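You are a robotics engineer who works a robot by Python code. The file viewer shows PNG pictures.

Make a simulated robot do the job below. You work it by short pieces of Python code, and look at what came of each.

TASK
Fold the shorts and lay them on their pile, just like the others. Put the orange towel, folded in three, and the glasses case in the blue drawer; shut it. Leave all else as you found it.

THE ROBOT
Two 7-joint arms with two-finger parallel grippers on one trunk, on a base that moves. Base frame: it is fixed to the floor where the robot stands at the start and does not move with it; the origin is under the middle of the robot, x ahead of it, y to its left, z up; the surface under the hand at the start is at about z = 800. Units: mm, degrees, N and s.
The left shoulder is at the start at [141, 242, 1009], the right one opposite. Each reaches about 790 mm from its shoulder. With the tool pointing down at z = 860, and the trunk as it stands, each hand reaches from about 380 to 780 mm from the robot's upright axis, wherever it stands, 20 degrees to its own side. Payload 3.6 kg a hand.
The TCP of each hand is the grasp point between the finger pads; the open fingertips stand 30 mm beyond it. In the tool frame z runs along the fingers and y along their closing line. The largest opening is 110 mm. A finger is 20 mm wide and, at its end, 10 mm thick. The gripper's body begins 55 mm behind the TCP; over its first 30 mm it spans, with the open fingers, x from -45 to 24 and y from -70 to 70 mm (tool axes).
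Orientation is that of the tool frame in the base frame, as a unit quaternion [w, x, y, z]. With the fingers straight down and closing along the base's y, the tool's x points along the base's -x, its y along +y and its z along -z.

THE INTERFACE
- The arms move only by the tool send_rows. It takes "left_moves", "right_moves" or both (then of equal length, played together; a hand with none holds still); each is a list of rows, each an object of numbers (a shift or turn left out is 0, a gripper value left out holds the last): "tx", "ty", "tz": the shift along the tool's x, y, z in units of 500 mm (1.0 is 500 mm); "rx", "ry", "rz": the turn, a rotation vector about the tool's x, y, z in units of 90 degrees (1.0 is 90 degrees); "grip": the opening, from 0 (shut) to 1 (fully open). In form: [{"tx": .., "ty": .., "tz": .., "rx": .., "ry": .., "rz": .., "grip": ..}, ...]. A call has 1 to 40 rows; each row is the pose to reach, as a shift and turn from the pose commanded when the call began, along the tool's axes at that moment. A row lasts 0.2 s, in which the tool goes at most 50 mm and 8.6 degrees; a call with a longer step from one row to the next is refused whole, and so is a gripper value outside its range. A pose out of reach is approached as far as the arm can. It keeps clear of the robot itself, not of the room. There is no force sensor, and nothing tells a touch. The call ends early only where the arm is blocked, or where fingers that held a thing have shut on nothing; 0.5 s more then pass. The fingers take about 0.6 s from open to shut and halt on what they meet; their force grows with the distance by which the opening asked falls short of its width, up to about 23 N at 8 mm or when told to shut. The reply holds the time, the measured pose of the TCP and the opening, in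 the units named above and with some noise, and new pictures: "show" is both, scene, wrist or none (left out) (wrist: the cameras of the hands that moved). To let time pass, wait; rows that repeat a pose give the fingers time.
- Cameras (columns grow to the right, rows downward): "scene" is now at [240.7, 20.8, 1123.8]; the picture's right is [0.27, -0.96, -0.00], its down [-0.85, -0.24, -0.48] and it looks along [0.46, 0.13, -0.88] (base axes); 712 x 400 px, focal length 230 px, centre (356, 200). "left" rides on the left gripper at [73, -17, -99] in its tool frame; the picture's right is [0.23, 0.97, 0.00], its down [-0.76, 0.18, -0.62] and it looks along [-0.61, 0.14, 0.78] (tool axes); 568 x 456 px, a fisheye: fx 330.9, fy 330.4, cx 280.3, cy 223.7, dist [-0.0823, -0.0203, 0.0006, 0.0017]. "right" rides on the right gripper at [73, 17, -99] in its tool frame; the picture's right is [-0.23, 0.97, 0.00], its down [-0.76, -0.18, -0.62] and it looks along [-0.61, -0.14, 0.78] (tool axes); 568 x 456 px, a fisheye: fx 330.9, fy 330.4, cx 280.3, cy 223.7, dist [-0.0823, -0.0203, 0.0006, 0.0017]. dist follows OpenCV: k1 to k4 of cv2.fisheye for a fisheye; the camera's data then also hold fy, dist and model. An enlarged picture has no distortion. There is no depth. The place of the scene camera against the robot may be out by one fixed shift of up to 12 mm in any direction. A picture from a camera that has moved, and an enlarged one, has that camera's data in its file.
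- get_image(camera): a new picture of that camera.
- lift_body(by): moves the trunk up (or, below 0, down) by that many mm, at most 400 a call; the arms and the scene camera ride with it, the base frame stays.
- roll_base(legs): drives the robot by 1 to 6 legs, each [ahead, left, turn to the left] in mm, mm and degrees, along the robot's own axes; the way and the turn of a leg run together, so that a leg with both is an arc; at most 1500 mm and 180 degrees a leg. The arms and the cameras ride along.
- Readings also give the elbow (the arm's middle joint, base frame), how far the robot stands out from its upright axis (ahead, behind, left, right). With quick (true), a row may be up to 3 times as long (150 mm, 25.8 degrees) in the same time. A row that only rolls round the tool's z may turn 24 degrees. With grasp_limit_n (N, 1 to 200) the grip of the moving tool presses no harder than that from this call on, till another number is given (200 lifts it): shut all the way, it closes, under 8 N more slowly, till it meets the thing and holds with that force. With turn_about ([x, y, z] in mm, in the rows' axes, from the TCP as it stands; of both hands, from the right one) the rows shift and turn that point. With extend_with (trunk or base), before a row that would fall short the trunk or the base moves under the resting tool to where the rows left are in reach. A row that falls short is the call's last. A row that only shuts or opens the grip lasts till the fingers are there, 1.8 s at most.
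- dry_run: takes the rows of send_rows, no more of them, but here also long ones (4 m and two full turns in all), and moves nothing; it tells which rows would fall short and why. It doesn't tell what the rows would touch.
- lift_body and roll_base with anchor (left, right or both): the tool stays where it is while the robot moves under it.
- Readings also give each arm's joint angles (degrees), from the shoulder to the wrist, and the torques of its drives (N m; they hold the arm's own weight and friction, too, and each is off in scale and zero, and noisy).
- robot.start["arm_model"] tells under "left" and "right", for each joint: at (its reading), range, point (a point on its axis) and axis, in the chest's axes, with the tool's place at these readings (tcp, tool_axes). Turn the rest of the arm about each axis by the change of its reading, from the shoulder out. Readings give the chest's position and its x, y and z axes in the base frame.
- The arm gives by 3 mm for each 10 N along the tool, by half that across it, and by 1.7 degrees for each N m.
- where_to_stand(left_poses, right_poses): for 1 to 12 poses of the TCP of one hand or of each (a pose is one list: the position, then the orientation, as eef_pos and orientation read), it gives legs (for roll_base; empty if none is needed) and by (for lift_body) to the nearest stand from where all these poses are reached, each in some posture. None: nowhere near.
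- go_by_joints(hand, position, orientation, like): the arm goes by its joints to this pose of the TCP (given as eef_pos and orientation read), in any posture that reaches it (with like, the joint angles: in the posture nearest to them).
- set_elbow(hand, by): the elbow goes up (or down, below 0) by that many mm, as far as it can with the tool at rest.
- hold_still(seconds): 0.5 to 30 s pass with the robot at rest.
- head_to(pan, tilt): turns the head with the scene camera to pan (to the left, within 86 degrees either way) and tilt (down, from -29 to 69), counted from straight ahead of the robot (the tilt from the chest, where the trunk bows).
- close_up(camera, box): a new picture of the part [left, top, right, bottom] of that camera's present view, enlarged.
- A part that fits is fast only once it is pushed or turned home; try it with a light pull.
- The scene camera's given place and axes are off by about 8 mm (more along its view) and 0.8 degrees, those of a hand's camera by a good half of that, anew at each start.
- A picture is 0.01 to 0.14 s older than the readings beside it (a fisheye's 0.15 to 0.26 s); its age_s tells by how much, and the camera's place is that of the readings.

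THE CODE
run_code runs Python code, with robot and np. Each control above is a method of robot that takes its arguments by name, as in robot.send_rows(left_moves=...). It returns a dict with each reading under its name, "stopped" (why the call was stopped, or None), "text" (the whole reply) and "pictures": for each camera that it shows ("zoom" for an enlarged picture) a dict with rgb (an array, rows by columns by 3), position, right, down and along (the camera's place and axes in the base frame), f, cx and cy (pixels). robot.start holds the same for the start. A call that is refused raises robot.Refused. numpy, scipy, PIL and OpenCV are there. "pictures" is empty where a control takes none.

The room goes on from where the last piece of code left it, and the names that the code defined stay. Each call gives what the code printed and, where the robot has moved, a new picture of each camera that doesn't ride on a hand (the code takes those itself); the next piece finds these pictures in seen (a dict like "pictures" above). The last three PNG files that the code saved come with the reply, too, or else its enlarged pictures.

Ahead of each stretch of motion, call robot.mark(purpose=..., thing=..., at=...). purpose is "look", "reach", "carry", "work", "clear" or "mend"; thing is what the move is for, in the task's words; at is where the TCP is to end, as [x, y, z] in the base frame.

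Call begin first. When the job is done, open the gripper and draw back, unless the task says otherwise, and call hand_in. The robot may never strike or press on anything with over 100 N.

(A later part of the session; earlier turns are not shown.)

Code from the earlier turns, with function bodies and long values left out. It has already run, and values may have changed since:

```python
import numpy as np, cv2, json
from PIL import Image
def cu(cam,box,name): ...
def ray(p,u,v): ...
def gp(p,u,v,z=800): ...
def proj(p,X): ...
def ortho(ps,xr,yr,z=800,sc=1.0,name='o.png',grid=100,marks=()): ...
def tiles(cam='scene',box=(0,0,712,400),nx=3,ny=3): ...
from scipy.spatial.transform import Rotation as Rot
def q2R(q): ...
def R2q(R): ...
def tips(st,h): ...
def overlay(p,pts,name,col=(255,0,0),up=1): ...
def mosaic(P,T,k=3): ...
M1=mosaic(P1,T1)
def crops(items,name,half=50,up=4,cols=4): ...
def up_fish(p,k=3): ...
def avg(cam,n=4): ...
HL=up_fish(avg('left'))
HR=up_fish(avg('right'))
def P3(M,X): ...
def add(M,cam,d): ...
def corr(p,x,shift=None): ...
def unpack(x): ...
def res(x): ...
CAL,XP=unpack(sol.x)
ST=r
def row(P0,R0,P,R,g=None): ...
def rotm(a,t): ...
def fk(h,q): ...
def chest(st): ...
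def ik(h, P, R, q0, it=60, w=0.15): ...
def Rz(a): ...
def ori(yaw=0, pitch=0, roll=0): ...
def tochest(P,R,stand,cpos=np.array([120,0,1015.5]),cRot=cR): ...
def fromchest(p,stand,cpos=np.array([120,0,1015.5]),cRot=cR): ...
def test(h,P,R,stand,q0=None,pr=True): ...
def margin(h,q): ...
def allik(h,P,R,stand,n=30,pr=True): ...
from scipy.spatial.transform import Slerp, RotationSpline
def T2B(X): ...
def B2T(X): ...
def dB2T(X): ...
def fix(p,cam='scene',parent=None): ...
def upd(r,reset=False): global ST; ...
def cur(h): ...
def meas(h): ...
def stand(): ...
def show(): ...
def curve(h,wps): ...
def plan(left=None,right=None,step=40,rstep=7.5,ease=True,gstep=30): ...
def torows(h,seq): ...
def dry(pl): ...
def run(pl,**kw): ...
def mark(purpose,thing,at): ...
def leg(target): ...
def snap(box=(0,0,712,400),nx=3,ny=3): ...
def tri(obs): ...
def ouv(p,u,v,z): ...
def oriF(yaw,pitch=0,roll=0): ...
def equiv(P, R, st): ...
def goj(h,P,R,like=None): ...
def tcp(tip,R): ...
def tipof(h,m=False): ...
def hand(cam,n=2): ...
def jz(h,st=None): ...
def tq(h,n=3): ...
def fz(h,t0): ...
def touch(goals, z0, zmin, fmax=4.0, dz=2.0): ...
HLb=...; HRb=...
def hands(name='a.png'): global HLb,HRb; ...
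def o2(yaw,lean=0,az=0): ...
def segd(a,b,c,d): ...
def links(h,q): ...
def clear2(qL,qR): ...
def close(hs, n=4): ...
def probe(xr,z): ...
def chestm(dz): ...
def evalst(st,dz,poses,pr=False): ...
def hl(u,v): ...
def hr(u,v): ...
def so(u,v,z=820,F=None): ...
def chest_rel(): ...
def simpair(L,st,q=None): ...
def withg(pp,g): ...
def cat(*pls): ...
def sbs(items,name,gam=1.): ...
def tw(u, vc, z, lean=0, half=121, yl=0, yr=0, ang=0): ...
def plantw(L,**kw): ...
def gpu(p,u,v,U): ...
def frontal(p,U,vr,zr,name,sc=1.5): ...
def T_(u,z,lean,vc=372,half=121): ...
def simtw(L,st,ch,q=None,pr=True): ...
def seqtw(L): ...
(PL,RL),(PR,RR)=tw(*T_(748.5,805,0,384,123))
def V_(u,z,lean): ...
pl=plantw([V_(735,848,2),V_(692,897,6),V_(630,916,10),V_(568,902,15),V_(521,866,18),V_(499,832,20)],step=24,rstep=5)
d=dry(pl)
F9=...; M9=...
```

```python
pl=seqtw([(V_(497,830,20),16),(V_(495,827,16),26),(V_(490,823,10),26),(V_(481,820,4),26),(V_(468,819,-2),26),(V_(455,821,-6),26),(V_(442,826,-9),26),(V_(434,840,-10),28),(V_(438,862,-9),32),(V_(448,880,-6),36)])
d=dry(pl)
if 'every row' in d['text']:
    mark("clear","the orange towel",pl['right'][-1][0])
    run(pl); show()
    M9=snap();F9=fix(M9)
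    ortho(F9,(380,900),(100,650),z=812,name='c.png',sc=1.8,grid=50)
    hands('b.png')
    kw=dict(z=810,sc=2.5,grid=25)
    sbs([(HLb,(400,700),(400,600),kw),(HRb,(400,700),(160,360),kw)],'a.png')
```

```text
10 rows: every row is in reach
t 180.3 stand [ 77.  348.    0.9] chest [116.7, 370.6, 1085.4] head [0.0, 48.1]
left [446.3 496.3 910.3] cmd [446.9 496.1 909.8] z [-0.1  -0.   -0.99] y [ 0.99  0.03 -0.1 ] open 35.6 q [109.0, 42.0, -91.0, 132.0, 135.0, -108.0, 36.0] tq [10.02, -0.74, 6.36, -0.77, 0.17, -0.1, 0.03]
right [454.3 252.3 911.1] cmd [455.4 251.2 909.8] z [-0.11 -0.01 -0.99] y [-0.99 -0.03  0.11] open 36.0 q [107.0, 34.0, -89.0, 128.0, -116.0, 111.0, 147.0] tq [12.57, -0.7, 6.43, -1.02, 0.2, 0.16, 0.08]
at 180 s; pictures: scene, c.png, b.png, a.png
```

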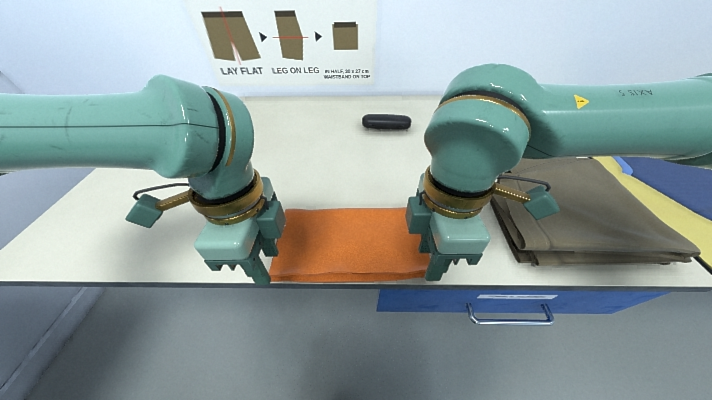

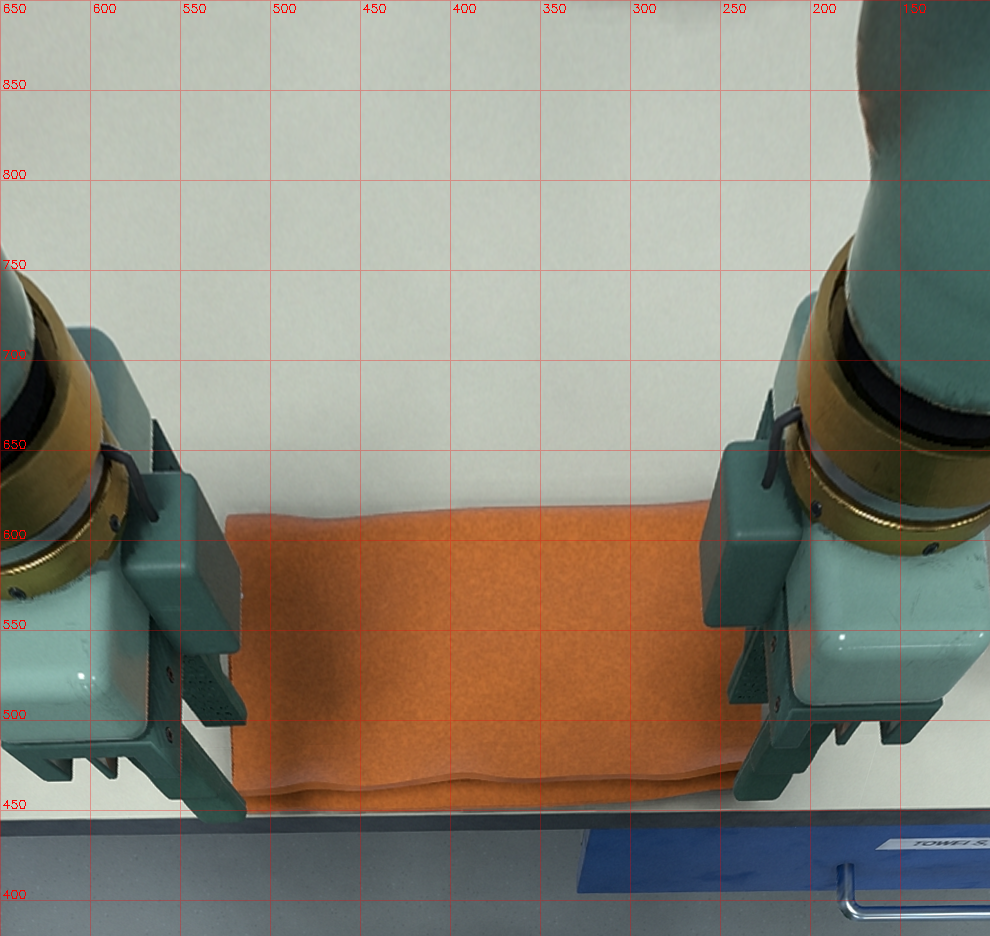

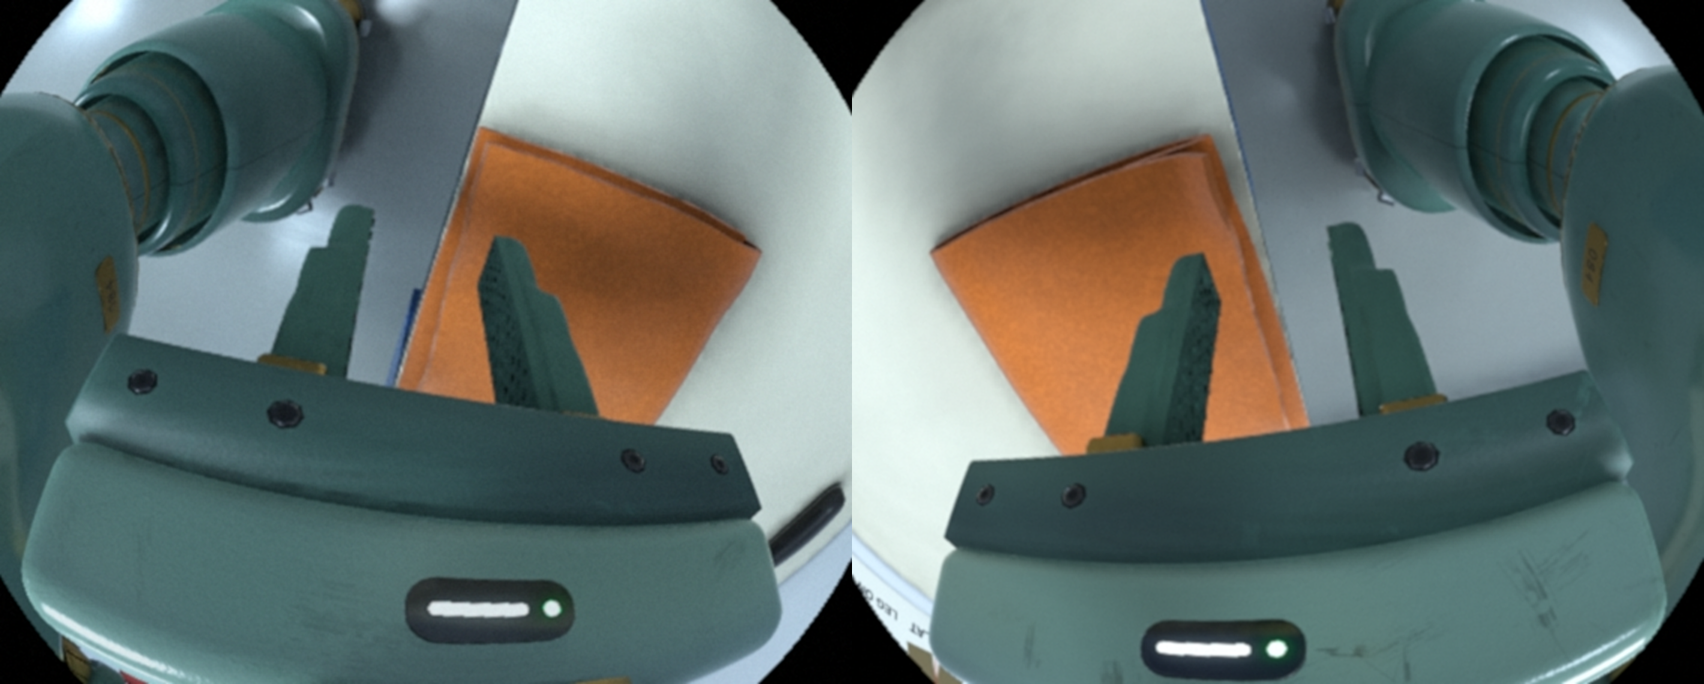

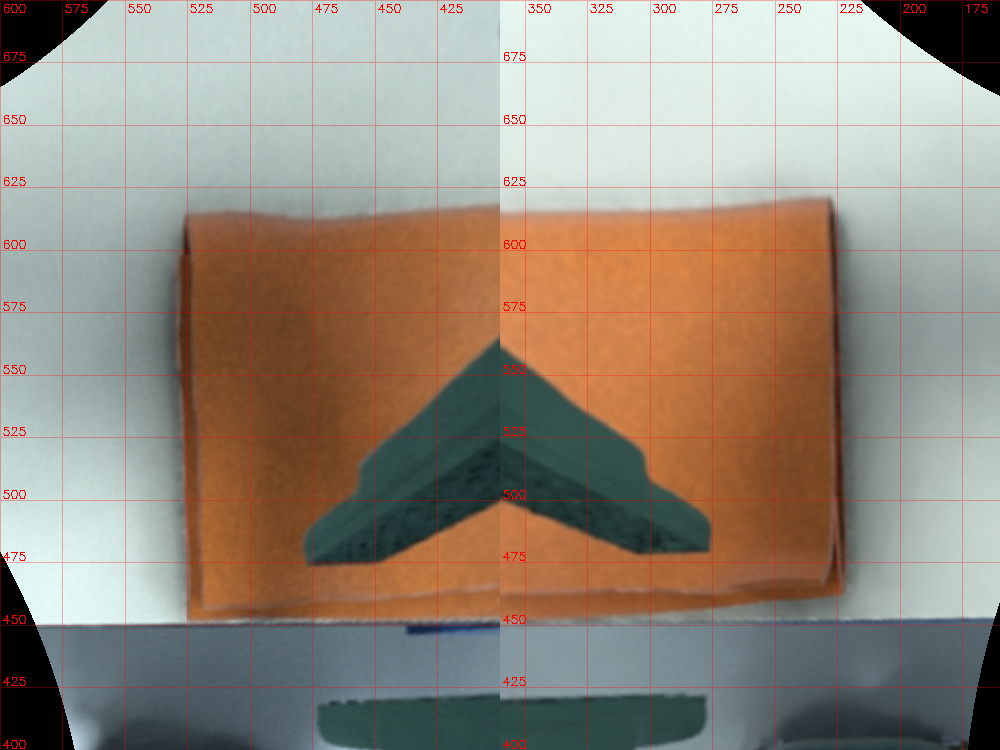

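```python
crops([(M1,(895,1090)),(M1,(1160,1100)),(M1,(905,1035)),(M1,(1158,1050)),(HL,(110,215)),(HL,(375,150)),(HL,(105,275)),(HL,(385,215)),(HR,(1345,80)),(HR,(1630,85)),(HR,(1355,165)),(HR,(1645,150))],'a.png',half=45,up=4)
print(gp(F9,*ouv(F9,403,330,812),z=627))
```

```text
[455.6  318.64 627.  ]
at 180 s; pictures: a.png
```

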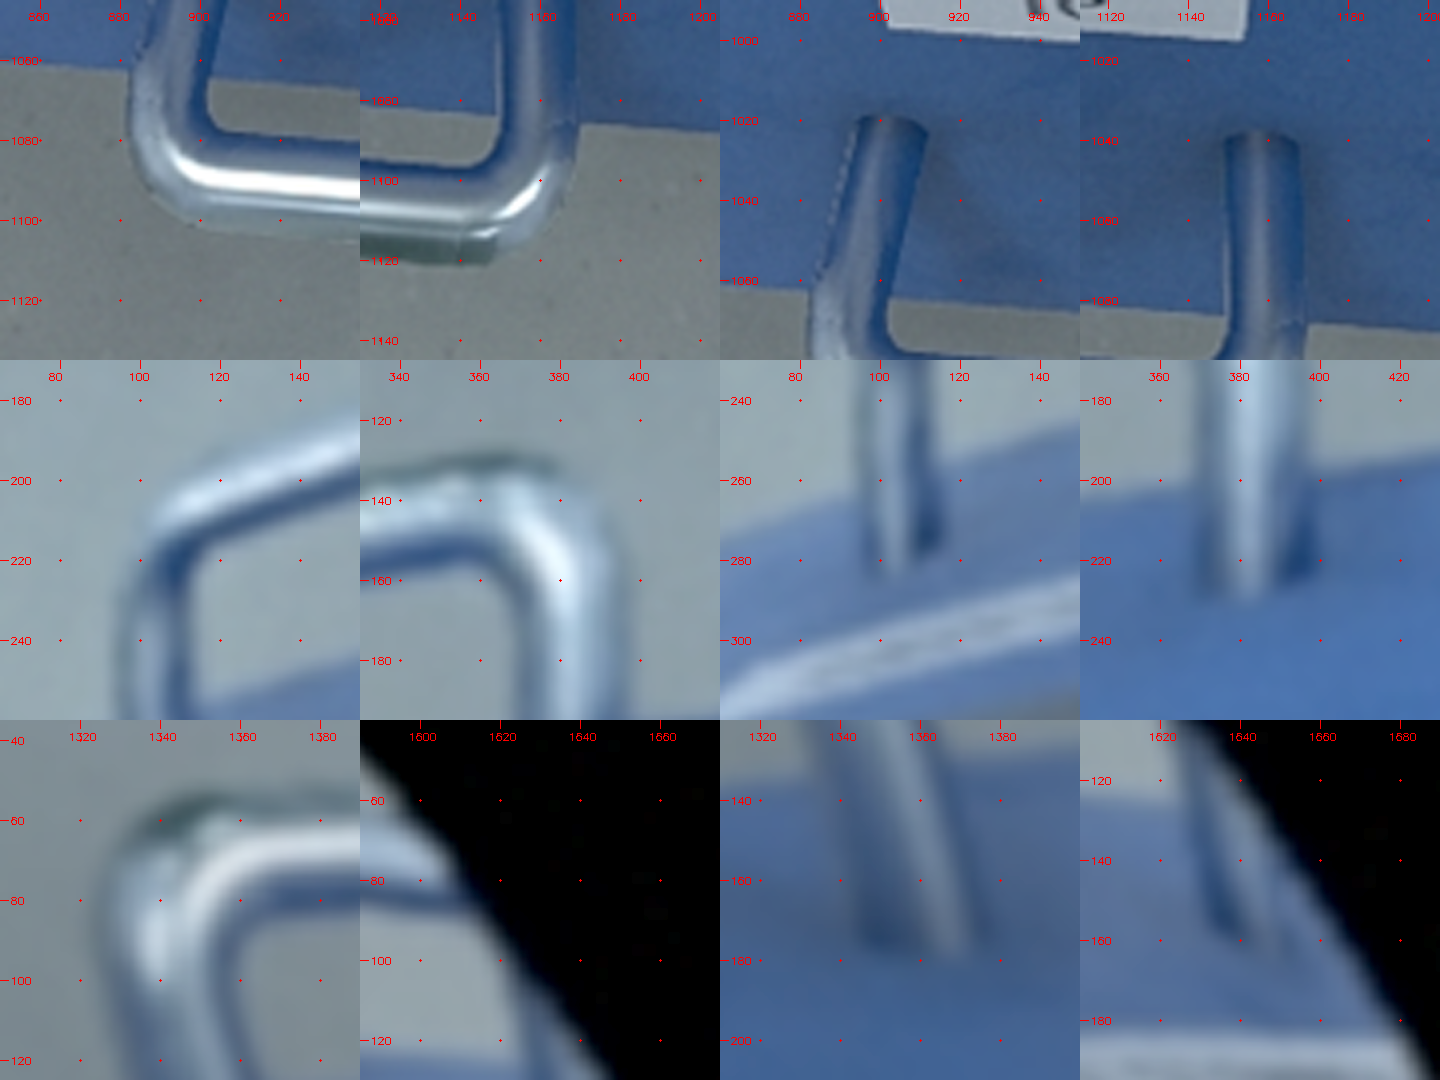

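```python
def fix0(p,cam):
    c=corr(p,CAL[cam],CAL['shift'] if cam=='scene' else None); q=dict(p)
    for k in('position','right','down','along'): q[k]=np.array(c[k])@Rz(8.3)
    return q
a,b,c=fix0(M1,'scene'),fix0(HL,'left'),fix0(HR,'right')
print('left corner',tri([(a,(890,1089)),(b,(385,141))]))
print('right corner',tri([(a,(1160,1110)),(b,(103,209)),(c,(1338,70))]))
print('left foot',tri([(a,(903,1024)),(b,(384,224))]))
print('right foot',tri([(a,(1158,1043)),(b,(105,277)),(c,(1360,172))]))
mark("reach","the blue drawer's handle",[245,250,910])
upd(robot.roll_base(legs=[leg((-125,335,0.9))]),True)
upd(robot.head_to(pan=-18,tilt=42)); show()
Ma=snap();Fa=fix(Ma)
ortho(Fa,(350,1250),(-400,800),z=799,name='b.png',sc=1.1,grid=50)
```

```text
left corner (array([422.77, 107.21, 683.13]), [0.2, 0.2])
right corner (array([420.37, -50.23, 688.69]), [1.3, 0.7, 0.8])
left foot (array([456.5 , 108.2 , 686.95]), [0.1, 0.1])
right foot (array([455.44, -51.28, 687.63]), [1.3, 0.4, 0.9])
t 183.5 stand [-123.4  338.9    1.1] chest [-79.6, 328.6, 1085.4] head [-18.1, 41.9]
left [246.1 483.3 910.5] cmd [246.6 483.4 910.3] z [-0.1  -0.   -0.99] y [ 0.99  0.03 -0.1 ] open 35.6 q [109.0, 42.0, -91.0, 132.0, 135.0, -109.0, 36.0] tq [9.6, -0.42, 6.38, -0.49, 0.1, -0.04, 0.02]
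right [254.4 239.8 911. ] cmd [254.8 239.8 910.8] z [-0.11 -0.01 -0.99] y [-0.99 -0.03  0.11] open 36.0 q [107.0, 34.0, -89.0, 128.0, -116.0, 111.0, 147.0] tq [11.81, -0.07, 6.16, -0.65, 0.12, 0.01, 0.06]
at 184 s; pictures: scene, b.png
```

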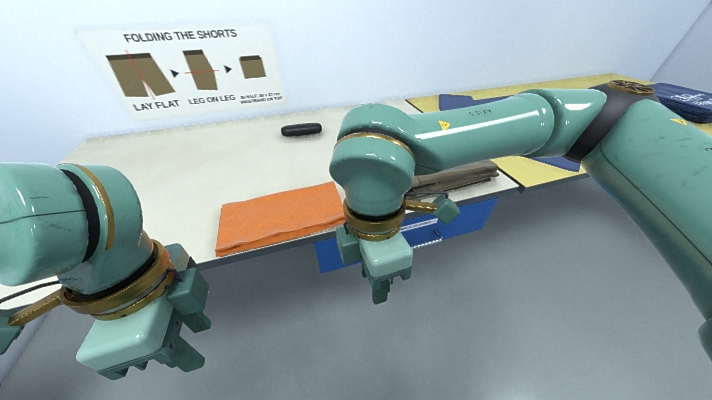

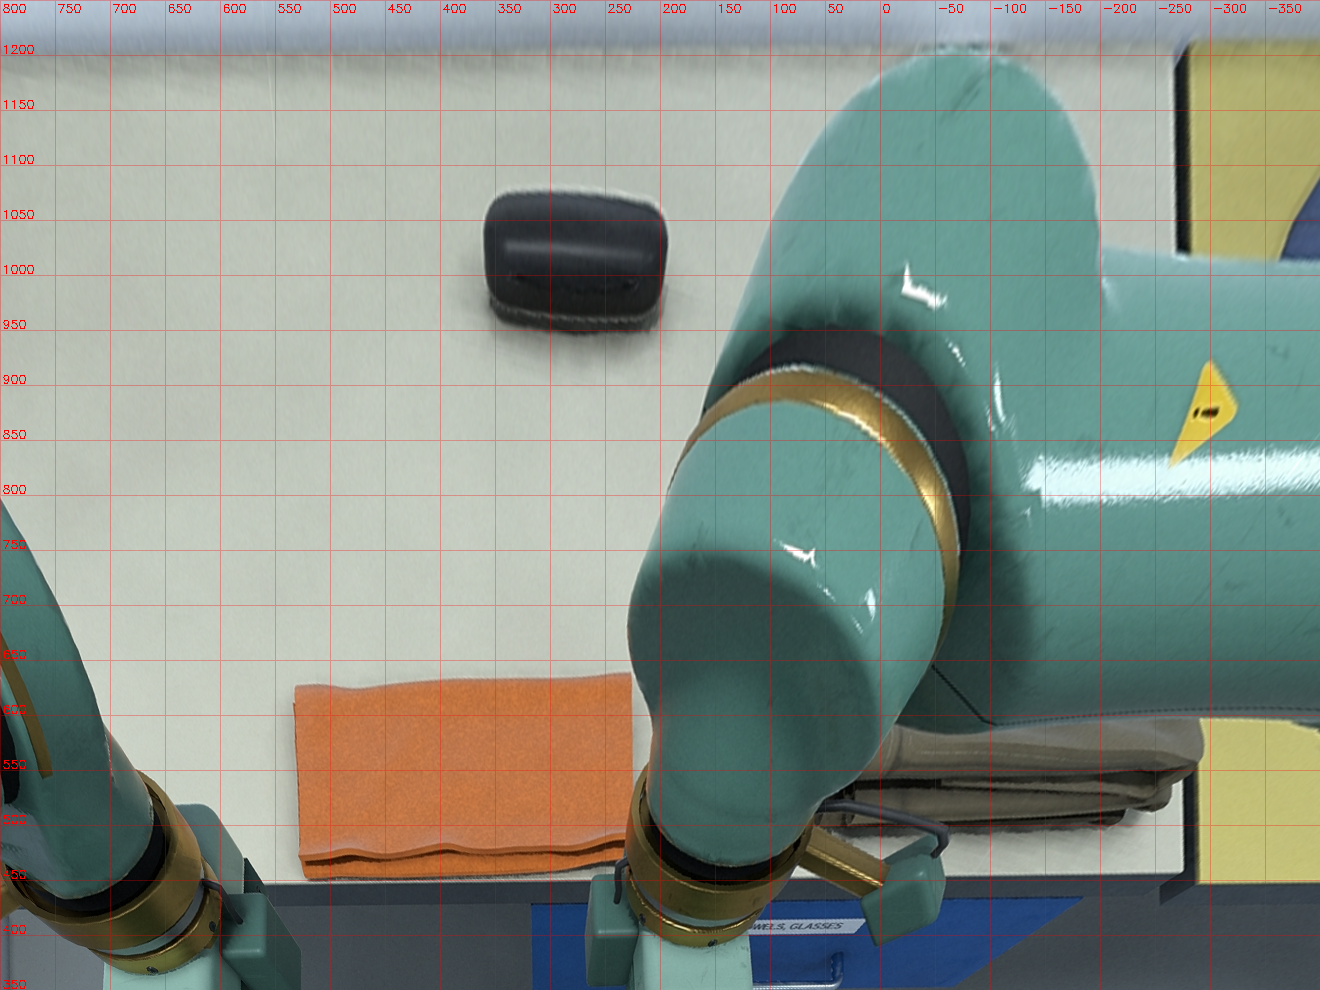

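```python
AN=0.9
RH=o2(90+AN,65,AN)
bar=np.array([424,50,687.])
def H_(back): return tcp(bar+(14-back)*RH[:,2],RH)
Rm=o2(90+AN,28,AN)
pl=plan(right=[(tcp([305,130,795],Rm),Rm,42),(H_(75),RH,45)],step=40,rstep=8)
d=dry(pl)
full={'right':pl['right']+[(H_(0),RH,45)]+[(H_(0)-[x,x*.0157,0],RH,0) for x in(60,120,180,240,280,320)]}
dry(full)
if 'every row' in d['text']:
    mark("reach","the blue drawer's handle",H_(0))
    run(pl); show(); hands()
    Ma=snap();Fa=fix(Ma)
    kw=dict(z=687,sc=3,grid=25)
    sbs([(Fa,(340,520),(-60,160),kw),(HRb,(340,520),(-60,160),kw)],'b.png')
    print(Fa['position'],HRb['position'])
```

```text
10 rows: right hand would fall short: row 4, 5, 6, 7, 8, 9, 10 (row 4: joint 4 at its end (1 is at the shoulder); short by 15.0 mm and 4.0 degrees; another posture of the arm reaches the last pose; with extend_with the robot looks for a place from which the rows are in reach)
17 rows: right hand would fall short: row 4, 5, 6, 7, 8, 9, 10, 11, 12, 13, 14, 15, 16, 17 (row 4: joint 4 at its end (1 is at the shoulder); short by 15.0 mm and 4.0 degrees; another posture of the arm reaches the last pose; with extend_with the robot looks for a place from which the rows are in reach)
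at 184 s; pictures: scene
```

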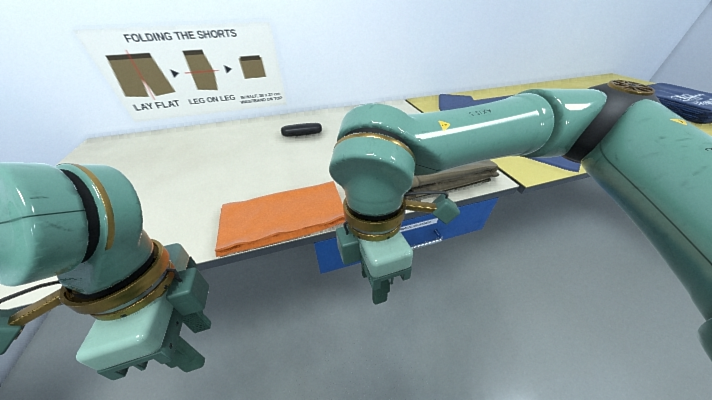

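```python
def sim1(h,L,st=None,ch=None,q=None):
    st=stand() if st is None else st; ch=ch or chest_rel(); q=ST[h+'_joint angles'] if q is None else q
    for P,R in L:
        q,e,r_,p=ik(h,*tochest(P,R,st,*ch),q,it=80)
        print(np.round(P),q.round(0),round(e),round(r_),'elb',fromchest(p[3],st,*ch).round(0),'wr',fromchest(p[5],st,*ch).round(0))
    return q
for yaws in((90,90,90),(140,210,270)):
  for lean in(65,50):
    print(yaws,lean)
    RH=o2(yaws[2]+AN,lean,AN);Rm=o2(yaws[0],5,0);Rn=o2(yaws[1],30,0)
    sim1('right',[(tcp([320,150,790],Rm),Rm),(tcp([355,80,730],Rn),Rn),(H_(75),RH),(H_(0),RH)]+[(H_(0)-[x,0,0],RH) for x in(100,200,300)])
```

```text
(90, 90, 90) 65
[317. 150. 820.] [  97.   51.  -96.  127. -137.   99.  138.] 0 0 elb [ 214. -123. 1047.] wr [ 301.  150. 1009.]
[340.  80. 756.] [  80.   65.  -99.  132. -164.   81.  150.] 27 9 elb [ 138. -173. 1011.] wr [245.  81. 923.]
[342.  49. 725.] [ 110.   58. -147.  144. -164.   93.  172.] 169 63 elb [ 175. -159. 1073.] wr [163.  80. 910.]
[410.  50. 694.] [  90.   61. -128.  131. -164.   80.  172.] 195 60 elb [ 160. -162. 1020.] wr [195.  76. 860.]
[310.  50. 694.] [ 106.   54. -147.  144. -164.   98.  172.] 164 67 elb [ 194. -143. 1061.] wr [151.  92. 898.]
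[210.  50. 694.] [ 104.   32. -147.  144. -164.  115.  172.] 72 69 elb [ 268.  -50. 1054.] wr [135. 150. 893.]
[110.  50. 694.] [  79.  -23. -147.  144. -164.  157.  172.] 133 77 elb [233. 236. 938.] wr [-54. 243. 895.]
(90, 90, 90) 50
[317. 150. 820.] [  97.   51.  -96.  127. -137.   99.  138.] 0 0 elb [ 214. -123. 1047.] wr [ 301.  150. 1009.]
[340.  80. 756.] [  80.   65.  -99.  132. -164.   81.  150.] 27 9 elb [ 138. -173. 1011.] wr [245.  81. 923.]
[354.  49. 745.] [  74.   72. -102.  138. -164.   78.  163.] 120 40 elb [ 102. -190. 1012.] wr [195.  62. 903.]
[412.  50. 697.] [  67.   62.  -95.  119. -164.   66.  166.] 101 37 elb [ 131. -164.  973.] wr [256.  63. 845.]
[312.  50. 697.] [  94.   65. -135.  143. -164.   87.  172.] 172 53 elb [ 139. -177. 1033.] wr [145.  75. 891.]
[212.  50. 697.] [ 101.   59. -147.  144. -164.   99.  172.] 111 61 elb [ 171. -160. 1046.] wr [134.  79. 886.]
[112.  50. 697.] [  96.   36. -147.  144. -164.  117.  172.] 41 65 elb [ 249.  -73. 1017.] wr [110. 138. 874.]
(140, 210, 270) 65
[317. 150. 820.] [ 105.   50. -105.  127. -131.   92.   93.] 0 0 elb [ 219. -120. 1074.] wr [ 301.  150. 1009.]
[340.  80. 756.] [  93.   64. -114.  132. -164.   77.   37.] 23 8 elb [ 154. -169. 1037.] wr [245.  81. 922.]
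[342.  49. 725.] [ 123.  -23. -147.  144. -164.  100.  100.] 225 46 elb [ 264.  237. 1144.] wr [ 86. 246. 916.]
[410.  50. 694.] [ 123.  -23. -147.  137. -164.   89.   95.] 289 44 elb [ 264.  237. 1144.] wr [109. 269. 902.]
[310.  50. 694.] [ 115.  -23. -147.  143. -164.  105.   99.] 221 49 elb [ 270.  237. 1107.] wr [ 65. 248. 903.]
[210.  50. 694.] [ 100.  -23. -147.  144. -164.  123.   98.] 170 54 elb [ 267.  237. 1034.] wr [ 15. 245. 892.]
[110.  50. 694.] [  80.  -23. -147.  142. -164.  142.   93.] 141 58 elb [234. 236. 941.] wr [-50. 250. 887.]
(140, 210, 270) 50
[317. 150. 820.] [ 105.   50. -105.  127. -131.   92.   93.] 0 0 elb [ 219. -120. 1074.] wr [ 301.  150. 1009.]
[340.  80. 756.] [  93.   64. -114.  132. -164.   77.   37.] 23 8 elb [ 154. -169. 1037.] wr [245.  81. 922.]
[354.  49. 745.] [ 117.   52. -147.  138. -164.   80.   13.] 92 40 elb [ 200. -138. 1099.] wr [208.  87. 918.]
[412.  50. 697.] [ 110.   40. -147.  119. -164.   70.   28.] 71 38 elb [ 247.  -86. 1082.] wr [269.  99. 861.]
[312.  50. 697.] [ 119.    1. -147.  144. -164.   92.   66.] 175 34 elb [ 300.  113. 1137.] wr [132. 218. 925.]
[212.  50. 697.] [ 110.  -23. -147.  144. -164.  106.  103.] 181 48 elb [ 271.  237. 1084.] wr [ 48. 245. 899.]
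[112.  50. 697.] [  90.  -23. -147.  144. -164.  126.  100.] 142 53 elb [254. 237. 985.] wr [-19. 244. 890.]
at 184 s; pictures: none, as the robot has not moved
```

```python
def RHf(lean,beta): 
    R=o2(90+AN,lean,AN); return R@rotm([0,1,0],-np.radians(beta))
print(RHf(50,30)[:,2],RHf(50,30)[:,1])
def track(h,L,st,ch,q):
    w=1e9;qs=[]
    for P,R in L:
        q,e,r_,p=ik(h,*tochest(P,R,st,*ch),q,it=35); w=min(w,margin(h,q)-e-3*r_);qs.append(q)
    return w,qs
out=[]
for dz in(0,70,150,220):
  for lean in(40,50,60):
    for beta in(0,25,45):
        RH=RHf(lean,beta);R0_=cur('right')[1]
        sl=Slerp([0,1],Rot.from_matrix([R0_,RH]))
        L=[(cur('right')[0]*(1-f)+H_(75)*f,sl(f**1.5).as_matrix()) for f in(.33,.66,1)]+[(H_(0)-[x,0,0],RH) for x in(0,100,200,290)]
        w,qs=track('right',L,stand(),chestm(dz),ST['right_joint angles'])
        w2=min(margin('right',q) for q in qs[2:])
        out.append((round(w),dz,lean,beta,qs[3].round(0).tolist(),qs[-1].round(0).tolist()))
for o in sorted(out,reverse=True)[:14]: print(o)
```

```text
[ 0.66  0.51 -0.56] [-0.64 -0.01 -0.77]
(25, 150, 40, 45, [40.0, 45.0, -59.0, 55.0, -52.0, 49.0, 12.0], [-27.0, 66.0, -27.0, 102.0, -17.0, 27.0, -23.0])
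(24, 150, 50, 45, [34.0, 43.0, -48.0, 55.0, -50.0, 48.0, -1.0], [-32.0, 58.0, -18.0, 99.0, -22.0, 34.0, -34.0])
(22, 150, 60, 45, [26.0, 36.0, -30.0, 52.0, -59.0, 55.0, -14.0], [-35.0, 44.0, -6.0, 94.0, -41.0, 46.0, -36.0])
(22, 150, 40, 25, [49.0, 54.0, -79.0, 79.0, -94.0, 11.0, 86.0], [-44.0, 43.0, -1.0, 117.0, -120.0, 19.0, 66.0])
(18, 220, 40, 25, [62.0, 34.0, -128.0, 49.0, -114.0, -23.0, 154.0], [4.0, 65.0, -74.0, 99.0, -75.0, -24.0, 68.0])
(16, 220, 50, 25, [52.0, 36.0, -112.0, 48.0, -110.0, -27.0, 136.0], [4.0, 62.0, -78.0, 94.0, -85.0, -38.0, 81.0])
(15, 150, 50, 25, [50.0, 54.0, -87.0, 79.0, -96.0, -7.0, 95.0], [-0.0, 74.0, -73.0, 112.0, -76.0, -41.0, 70.0])
(14, 70, 40, 45, [50.0, 64.0, -69.0, 84.0, -44.0, 35.0, 26.0], [-17.0, 92.0, -49.0, 121.0, 42.0, 34.0, -78.0])
(10, 70, 60, 45, [17.0, 48.0, -21.0, 83.0, -65.0, 44.0, 9.0], [-47.0, 34.0, 17.0, 114.0, -62.0, 52.0, -19.0])
(10, 70, 40, 25, [44.0, 66.0, -61.0, 101.0, -124.0, 25.0, 109.0], [-53.0, 28.0, 20.0, 134.0, -121.0, 39.0, 53.0])
(9, 70, 50, 25, [16.0, 54.0, -26.0, 102.0, -127.0, 28.0, 89.0], [-57.0, 33.0, 15.0, 130.0, -92.0, 19.0, 30.0])
(8, 70, 60, 25, [9.0, 49.0, -20.0, 100.0, -119.0, 18.0, 75.0], [-43.0, 78.0, -31.0, 125.0, -86.0, -52.0, 71.0])
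(7, 0, 40, 45, [67.0, 76.0, -79.0, 101.0, -42.0, 29.0, 35.0], [35.0, 106.0, -98.0, 134.0, 37.0, 35.0, -76.0])
(6, 220, 60, 25, [45.0, 34.0, -101.0, 42.0, -109.0, -36.0, 129.0], [3.0, 58.0, -80.0, 87.0, -90.0, -52.0, 88.0])
at 184 s; pictures: none, as the robot has not moved
```

```python
def body_pts(P,R,g):
    pts=[[x,y,z] for x in(-45,24) for y in(-70,70) for z in(-55,-85)]+[[x,y,-120] for x in(-50,40) for y in(-78,78)]+[[x,y,30] for x in(-10,10) for y in(-g/2-10,g/2+10)]+[[x,y,z] for x in(55,100) for y in(-45,45) for z in(-80,-125)]
    return P+np.array(pts)@R.T
def H_(back): return tcp(bar+(12-back)*RH[:,2],RH)
for lean,beta in((60,35),(60,45),(70,40),(55,30),(75,30),(80,40)):
    RH=RHf(lean,beta);R0_=cur('right')[1];sl=Slerp([0,1],Rot.from_matrix([R0_,RH]))
    pl=plan(right=[([325,130,810],sl(.25).as_matrix(),40),([345,40,745],sl(.7).as_matrix(),40),(H_(70),RH,40)],step=40,rstep=8)
    full={'right':pl['right']+[(H_(35),RH,40),(H_(0),RH,40)]+[(H_(0)-[x,x*.0157,0],RH,0) for x in range(30,301,30)]}
    print(lean,beta,'max u',body_pts(H_(0),RH,40)[:,0].max().round(),len(pl['right']),end=' ');dry(full)
```

```text
60 35 max u 452.0 13 25 rows: every row is in reach
60 45 max u 452.0 13 25 rows: every row is in reach
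70 40 max u 449.0 14 26 rows: every row is in reach
55 30 max u 454.0 12 24 rows: every row is in reach
75 30 max u 447.0 14 26 rows: every row is in reach
80 40 max u 445.0 14 26 rows: every row is in reach
at 184 s; pictures: scene
```

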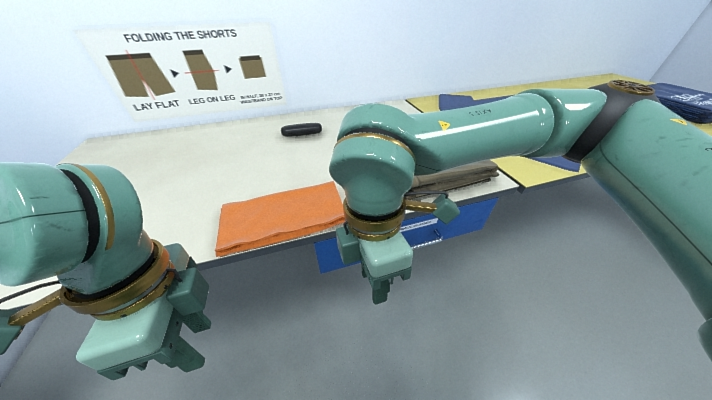

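```python
def H_(back): return tcp(bar+(15-back)*RH[:,2],RH)
RH=RHf(68,35);R0_=cur('right')[1];sl=Slerp([0,1],Rot.from_matrix([R0_,RH]))
pl=plan(right=[([325,130,810],sl(.25).as_matrix(),40),([345,40,745],sl(.7).as_matrix(),40),(H_(65),RH,40)],step=40,rstep=8)
full={'right':pl['right']+[(H_(35),RH,40),(H_(0),RH,40)]+[(H_(0)-[x,x*.0157,0],RH,0) for x in range(30,301,30)]}
d=dry(full)
if 'every row' in d['text']:
    mark("reach","the blue drawer's handle",H_(0))
    run(pl); show(); hands()
    Ma=snap();Fa=fix(Ma)
    pts=[bar+[0,y,0]+np.array([-y*.0157,0,0]) for y in(-79,-40,0,40,79)]+[bar+[35-y*.0157,y,0] for y in(-79,79)]
    im=overlay(HRb,pts,'c.png')
    kw=dict(z=687,sc=3,grid=25)
    sbs([(Fa,(340,520),(-60,160),kw)],'b.png')
    print(Fa['position'],HRb['position'])
```

```text
25 rows: every row is in reach
t 186.9 stand [-123.4  338.9    1.1] chest [-79.8, 328.2, 1086.3] head [-18.1, 41.9]
left [246.1 483.2 910.5] cmd [246.6 483.4 910.3] z [-0.1  -0.   -0.99] y [ 0.99  0.03 -0.1 ] open 35.6 q [109.0, 42.0, -91.0, 132.0, 134.0, -108.0, 35.0] tq [9.79, -0.7, 6.37, -0.6, 0.09, -0.04, 0.03]
right [363.6   2.8 711.7] cmd [364.    3.2 711.5] z [ 0.75  0.59 -0.3 ] y [-0.37 -0.01 -0.93] open 39.2 q [7.0, 67.0, -34.0, 98.0, -156.0, -23.0, 141.0] tq [5.2, 10.55, 5.78, 2.2, 0.17, -0.68, 0.02]
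[  94.03  311.73 1216.64] [ 324.05 -116.7   709.23]
at 187 s; pictures: scene, a.png, c.png, b.png
```

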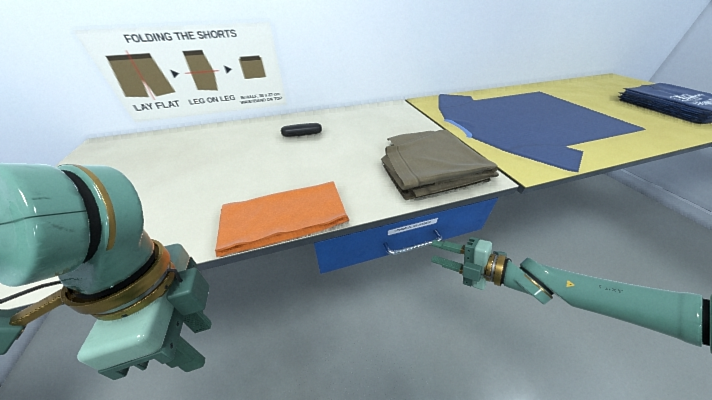

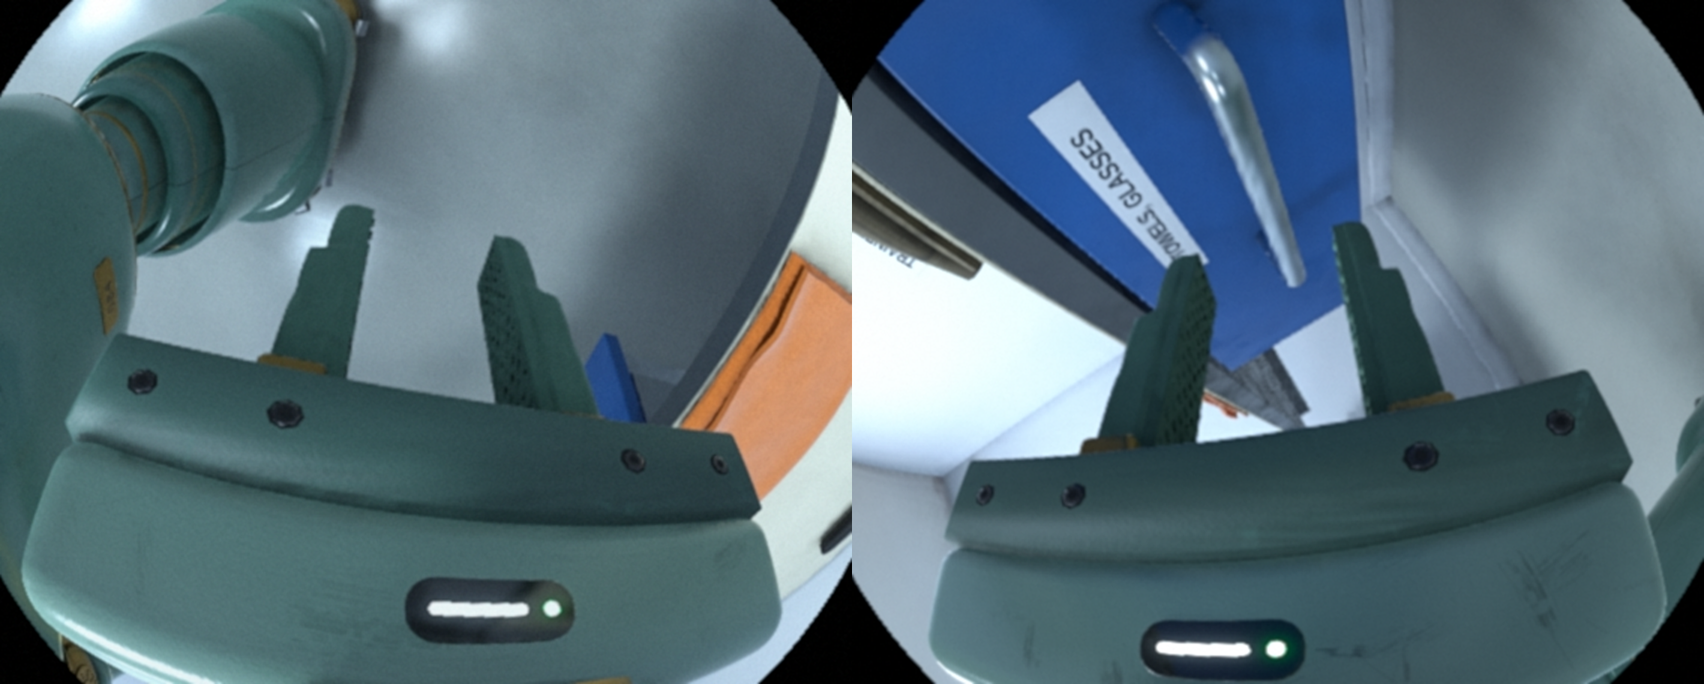

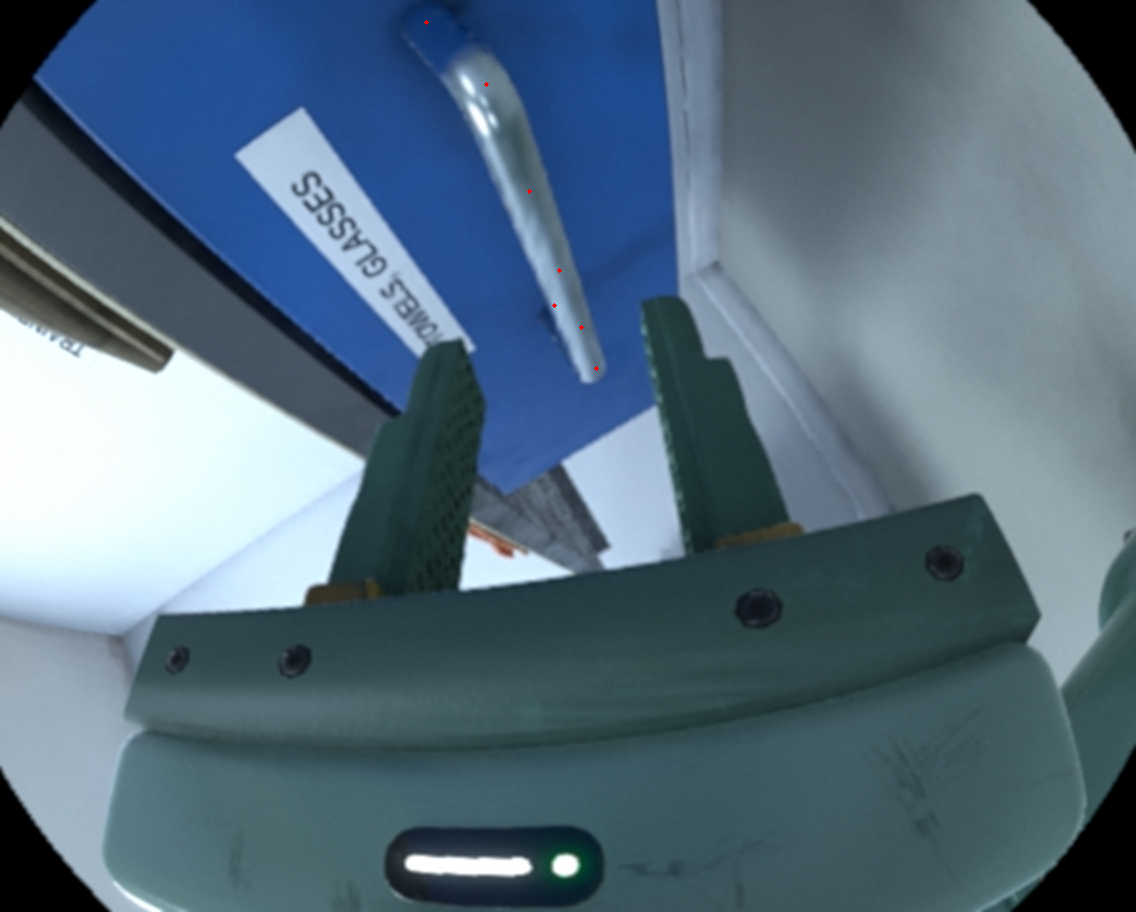

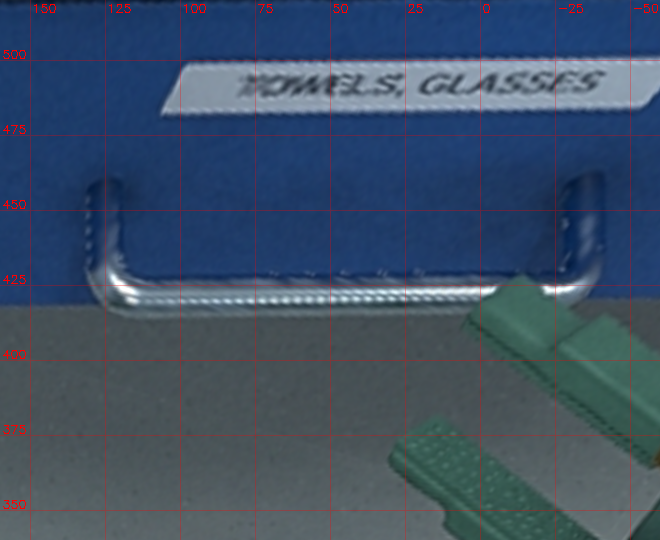

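```python
bar=np.array([422.5,47,688.])
def wrench(h,t0):
    p,R,pts,axs=fk(h,ST[h+'_joint angles']); cp_,cR_=chest(ST)
    J=(np.cross(axs,p-pts)@cR_.T)/1000
    F=np.linalg.lstsq(J,-(np.array(ST[h+'_joint torques'])-t0),rcond=None)[0]
    return dB2T(F).round(1)
mark("reach","the blue drawer's handle",H_(0))
run(plan(right=[(H_(0),RH,36)],step=25))
t0=np.array(ST['right_joint torques'])
run({'right':[(H_(0),RH,0)]})
print(ST['right_opening'],meas('right')[0]-cur('right')[0],wrench('right',t0))
ed=Rz(0.85)@np.array([-1.,0,0])
if 6<ST['right_opening']<16:
    mark("work","open the blue drawer",H_(0)+ed*280)
    run({'right':[(H_(0)+ed*x,RH,0) for x in(6,18,38,62,88,114,140,162,180)]})
    print(ST['right_opening'],meas('right')[0]-cur('right')[0],wrench('right',t0)); show()
    hands()
```

```text
11.9 [-0.31  0.06  0.6 ] [-1.4  1.   0.6]
11.9 [3.96 0.88 2.2 ] [21.3  5.2  0.3]
t 190.9 stand [-123.4  338.8    1.1] chest [-79.9, 328.6, 1086.5] head [-18.1, 41.9]
left [246.1 483.5 910.2] cmd [246.6 483.4 910.3] z [-0.1  -0.   -0.99] y [ 0.99  0.03 -0.1 ] open 35.6 q [109.0, 42.0, -91.0, 132.0, 134.0, -108.0, 35.0] tq [9.93, -0.75, 6.28, -0.46, 0.08, -0.06, 0.05]
right [235.2  36.4 694.8] cmd [231.3  35.5 692.6] z [ 0.76  0.58 -0.3 ] y [-0.36 -0.   -0.93] open 11.9 q [-23.0, 70.0, -25.0, 112.0, -122.0, -32.0, 100.0] tq [-1.96, 8.3, -0.47, 0.95, -0.39, 0.43, -0.04]
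at 191 s; pictures: scene, a.png
```

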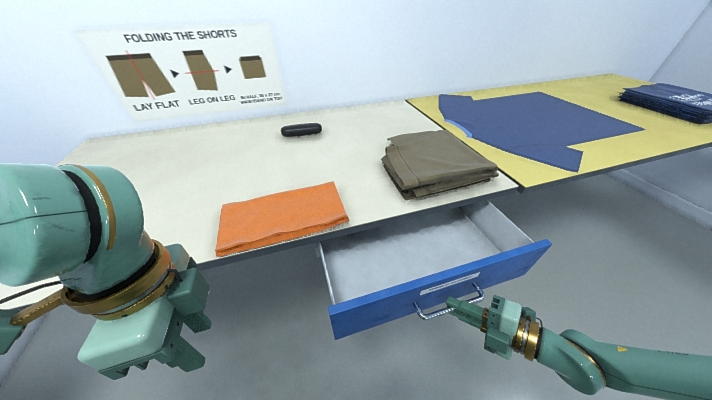

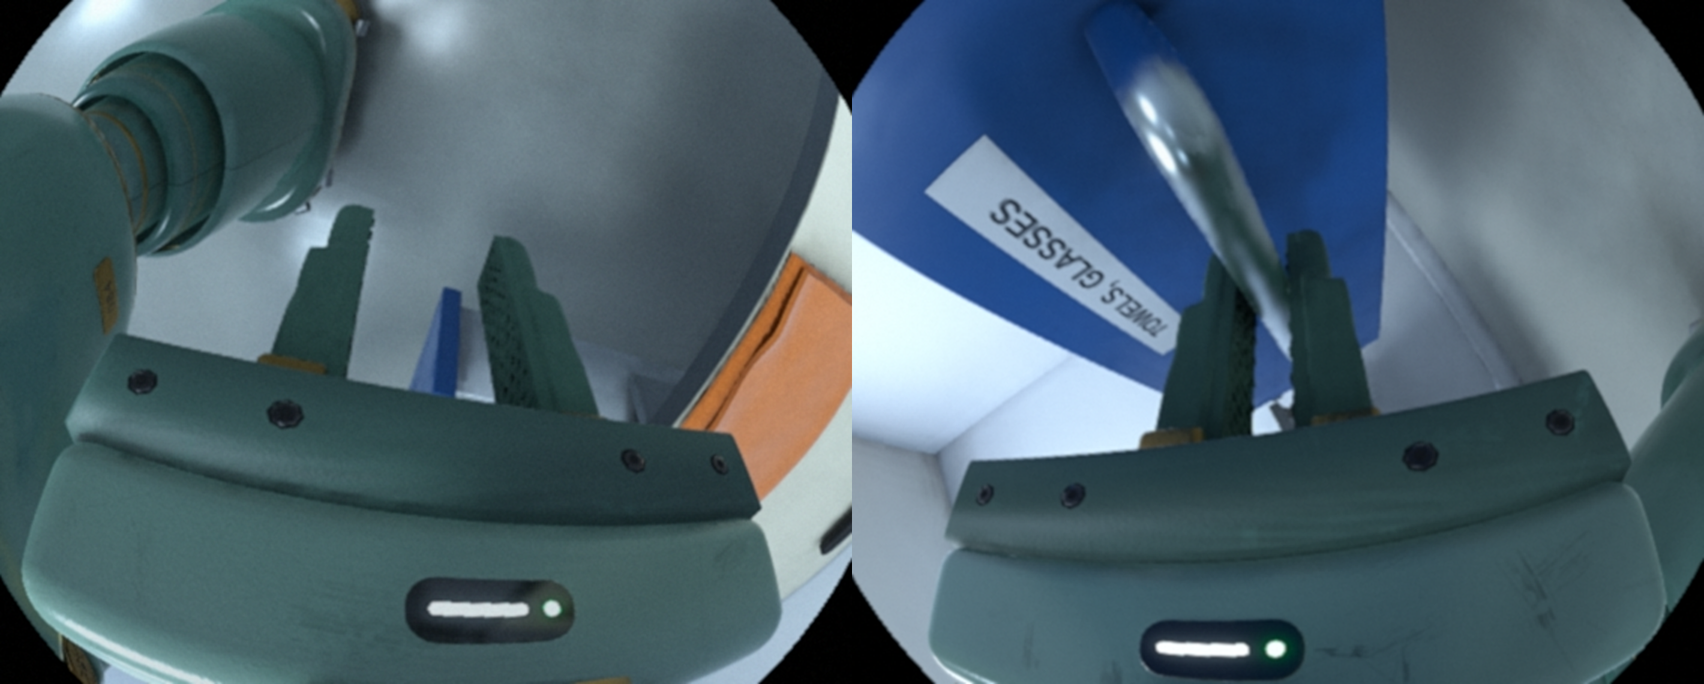

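```python
for xs in ((192,212,232,246),(258,270,280)):
    run({'right':[(H_(0)+ed*x,RH,0) for x in xs]})
    lag=meas('right')[0]-cur('right')[0]
    print(ST['right_opening'],lag,wrench('right',t0))
    if lag[0]>7 or ST['right_opening']<9: break
show();hands()
Ma=snap();Fa=fix(Ma)
```

```text
11.9 [4.87 1.14 2.4 ] [28.5  6.3 -1.7]
11.9 [4.59 0.89 2.9 ] [30.1  4.4  1.3]
t 193.1 stand [-123.4  338.9    1.1] chest [-79.3, 329.0, 1085.4] head [-18.1, 41.9]
left [246.3 483.6 910.3] cmd [246.6 483.4 910.3] z [-0.1  -0.   -0.99] y [ 0.99  0.03 -0.1 ] open 35.6 q [109.0, 42.0, -91.0, 132.0, 135.0, -108.0, 35.0] tq [9.16, -0.32, 6.26, -0.54, 0.07, -0.04, 0.02]
right [135.9  35.  695.5] cmd [131.3  34.1 692.6] z [ 0.76  0.58 -0.3 ] y [-0.36  0.   -0.93] open 11.9 q [-45.0, 72.0, -21.0, 115.0, -116.0, -49.0, 94.0] tq [-6.28, 4.01, -2.98, -0.46, -0.28, 1.27, -0.07]
at 193 s; pictures: scene, a.png
```

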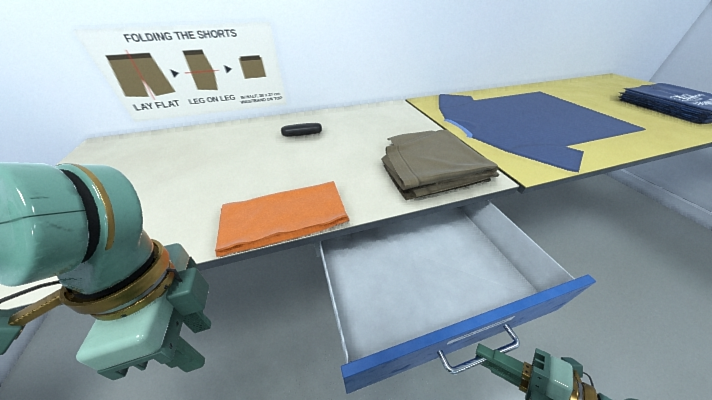

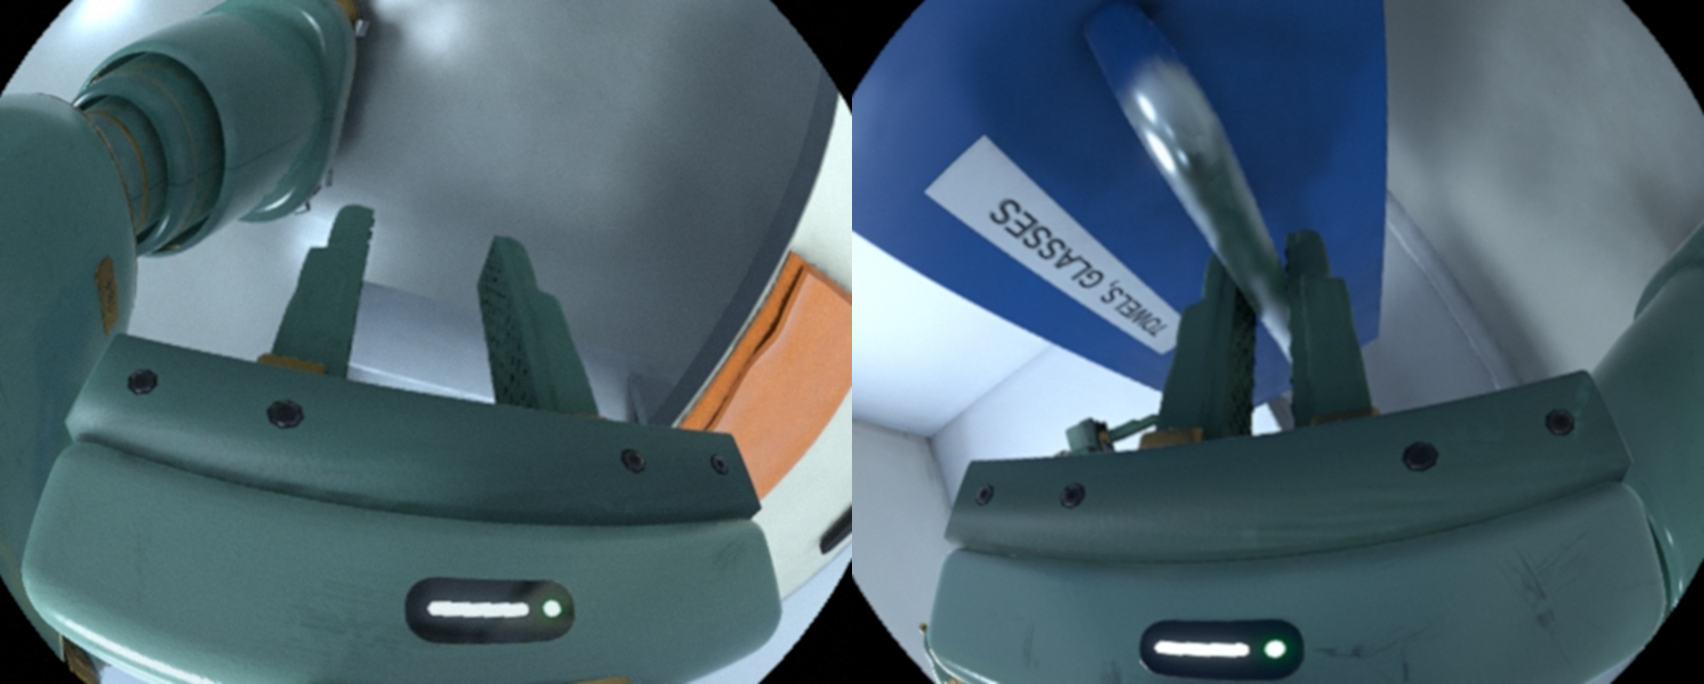

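```python
Image.fromarray(Fa['rgb'][560:1200,900:1860]).resize((1440,960),Image.LANCZOS).save('a.png')
ortho(Fa,(400,700),(150,600),z=812,name='b.png',sc=2.5,grid=25)
RL=o2(-178,7,-88);RR=o2(182,7,92)
sl=Slerp([0,1],Rot.from_matrix([RH,RR]));sl2=Slerp([0,1],Rot.from_matrix([cur('left')[1],RL]))
P0=meas('right')[0]
PL0=cur('left')[0]
plR=[(P0-45*RH[:,2],RH,40),([105,-20,790],sl(.08).as_matrix(),45),([230,10,880],sl(.45).as_matrix(),50),([440,170,905],sl(.85).as_matrix(),60),(tcp([541,250,845],RR),RR,60)]
plL=[(PL0,None,None),(PL0+[25,0,0],sl2(.08).as_matrix(),40),([350,495,912],sl2(.45).as_matrix(),50),([470,505,900],sl2(.85).as_matrix(),60),(tcp([533,501,845],RL),RL,60)]
pl=plan(left=plL,right=plR,step=42,rstep=8)
dry(pl)
```

```text
18 rows: right hand would fall short: row 12, 13, 14, 15, 16, 17, 18 (row 12: joint 2, 5, 7 at its end (1 is at the shoulder); short by 24.0 mm and 4.0 degrees; another posture of the arm reaches the last pose; with extend_with the robot looks for a place from which the rows are in reach)
at 193 s; pictures: scene, a.png, b.png
```

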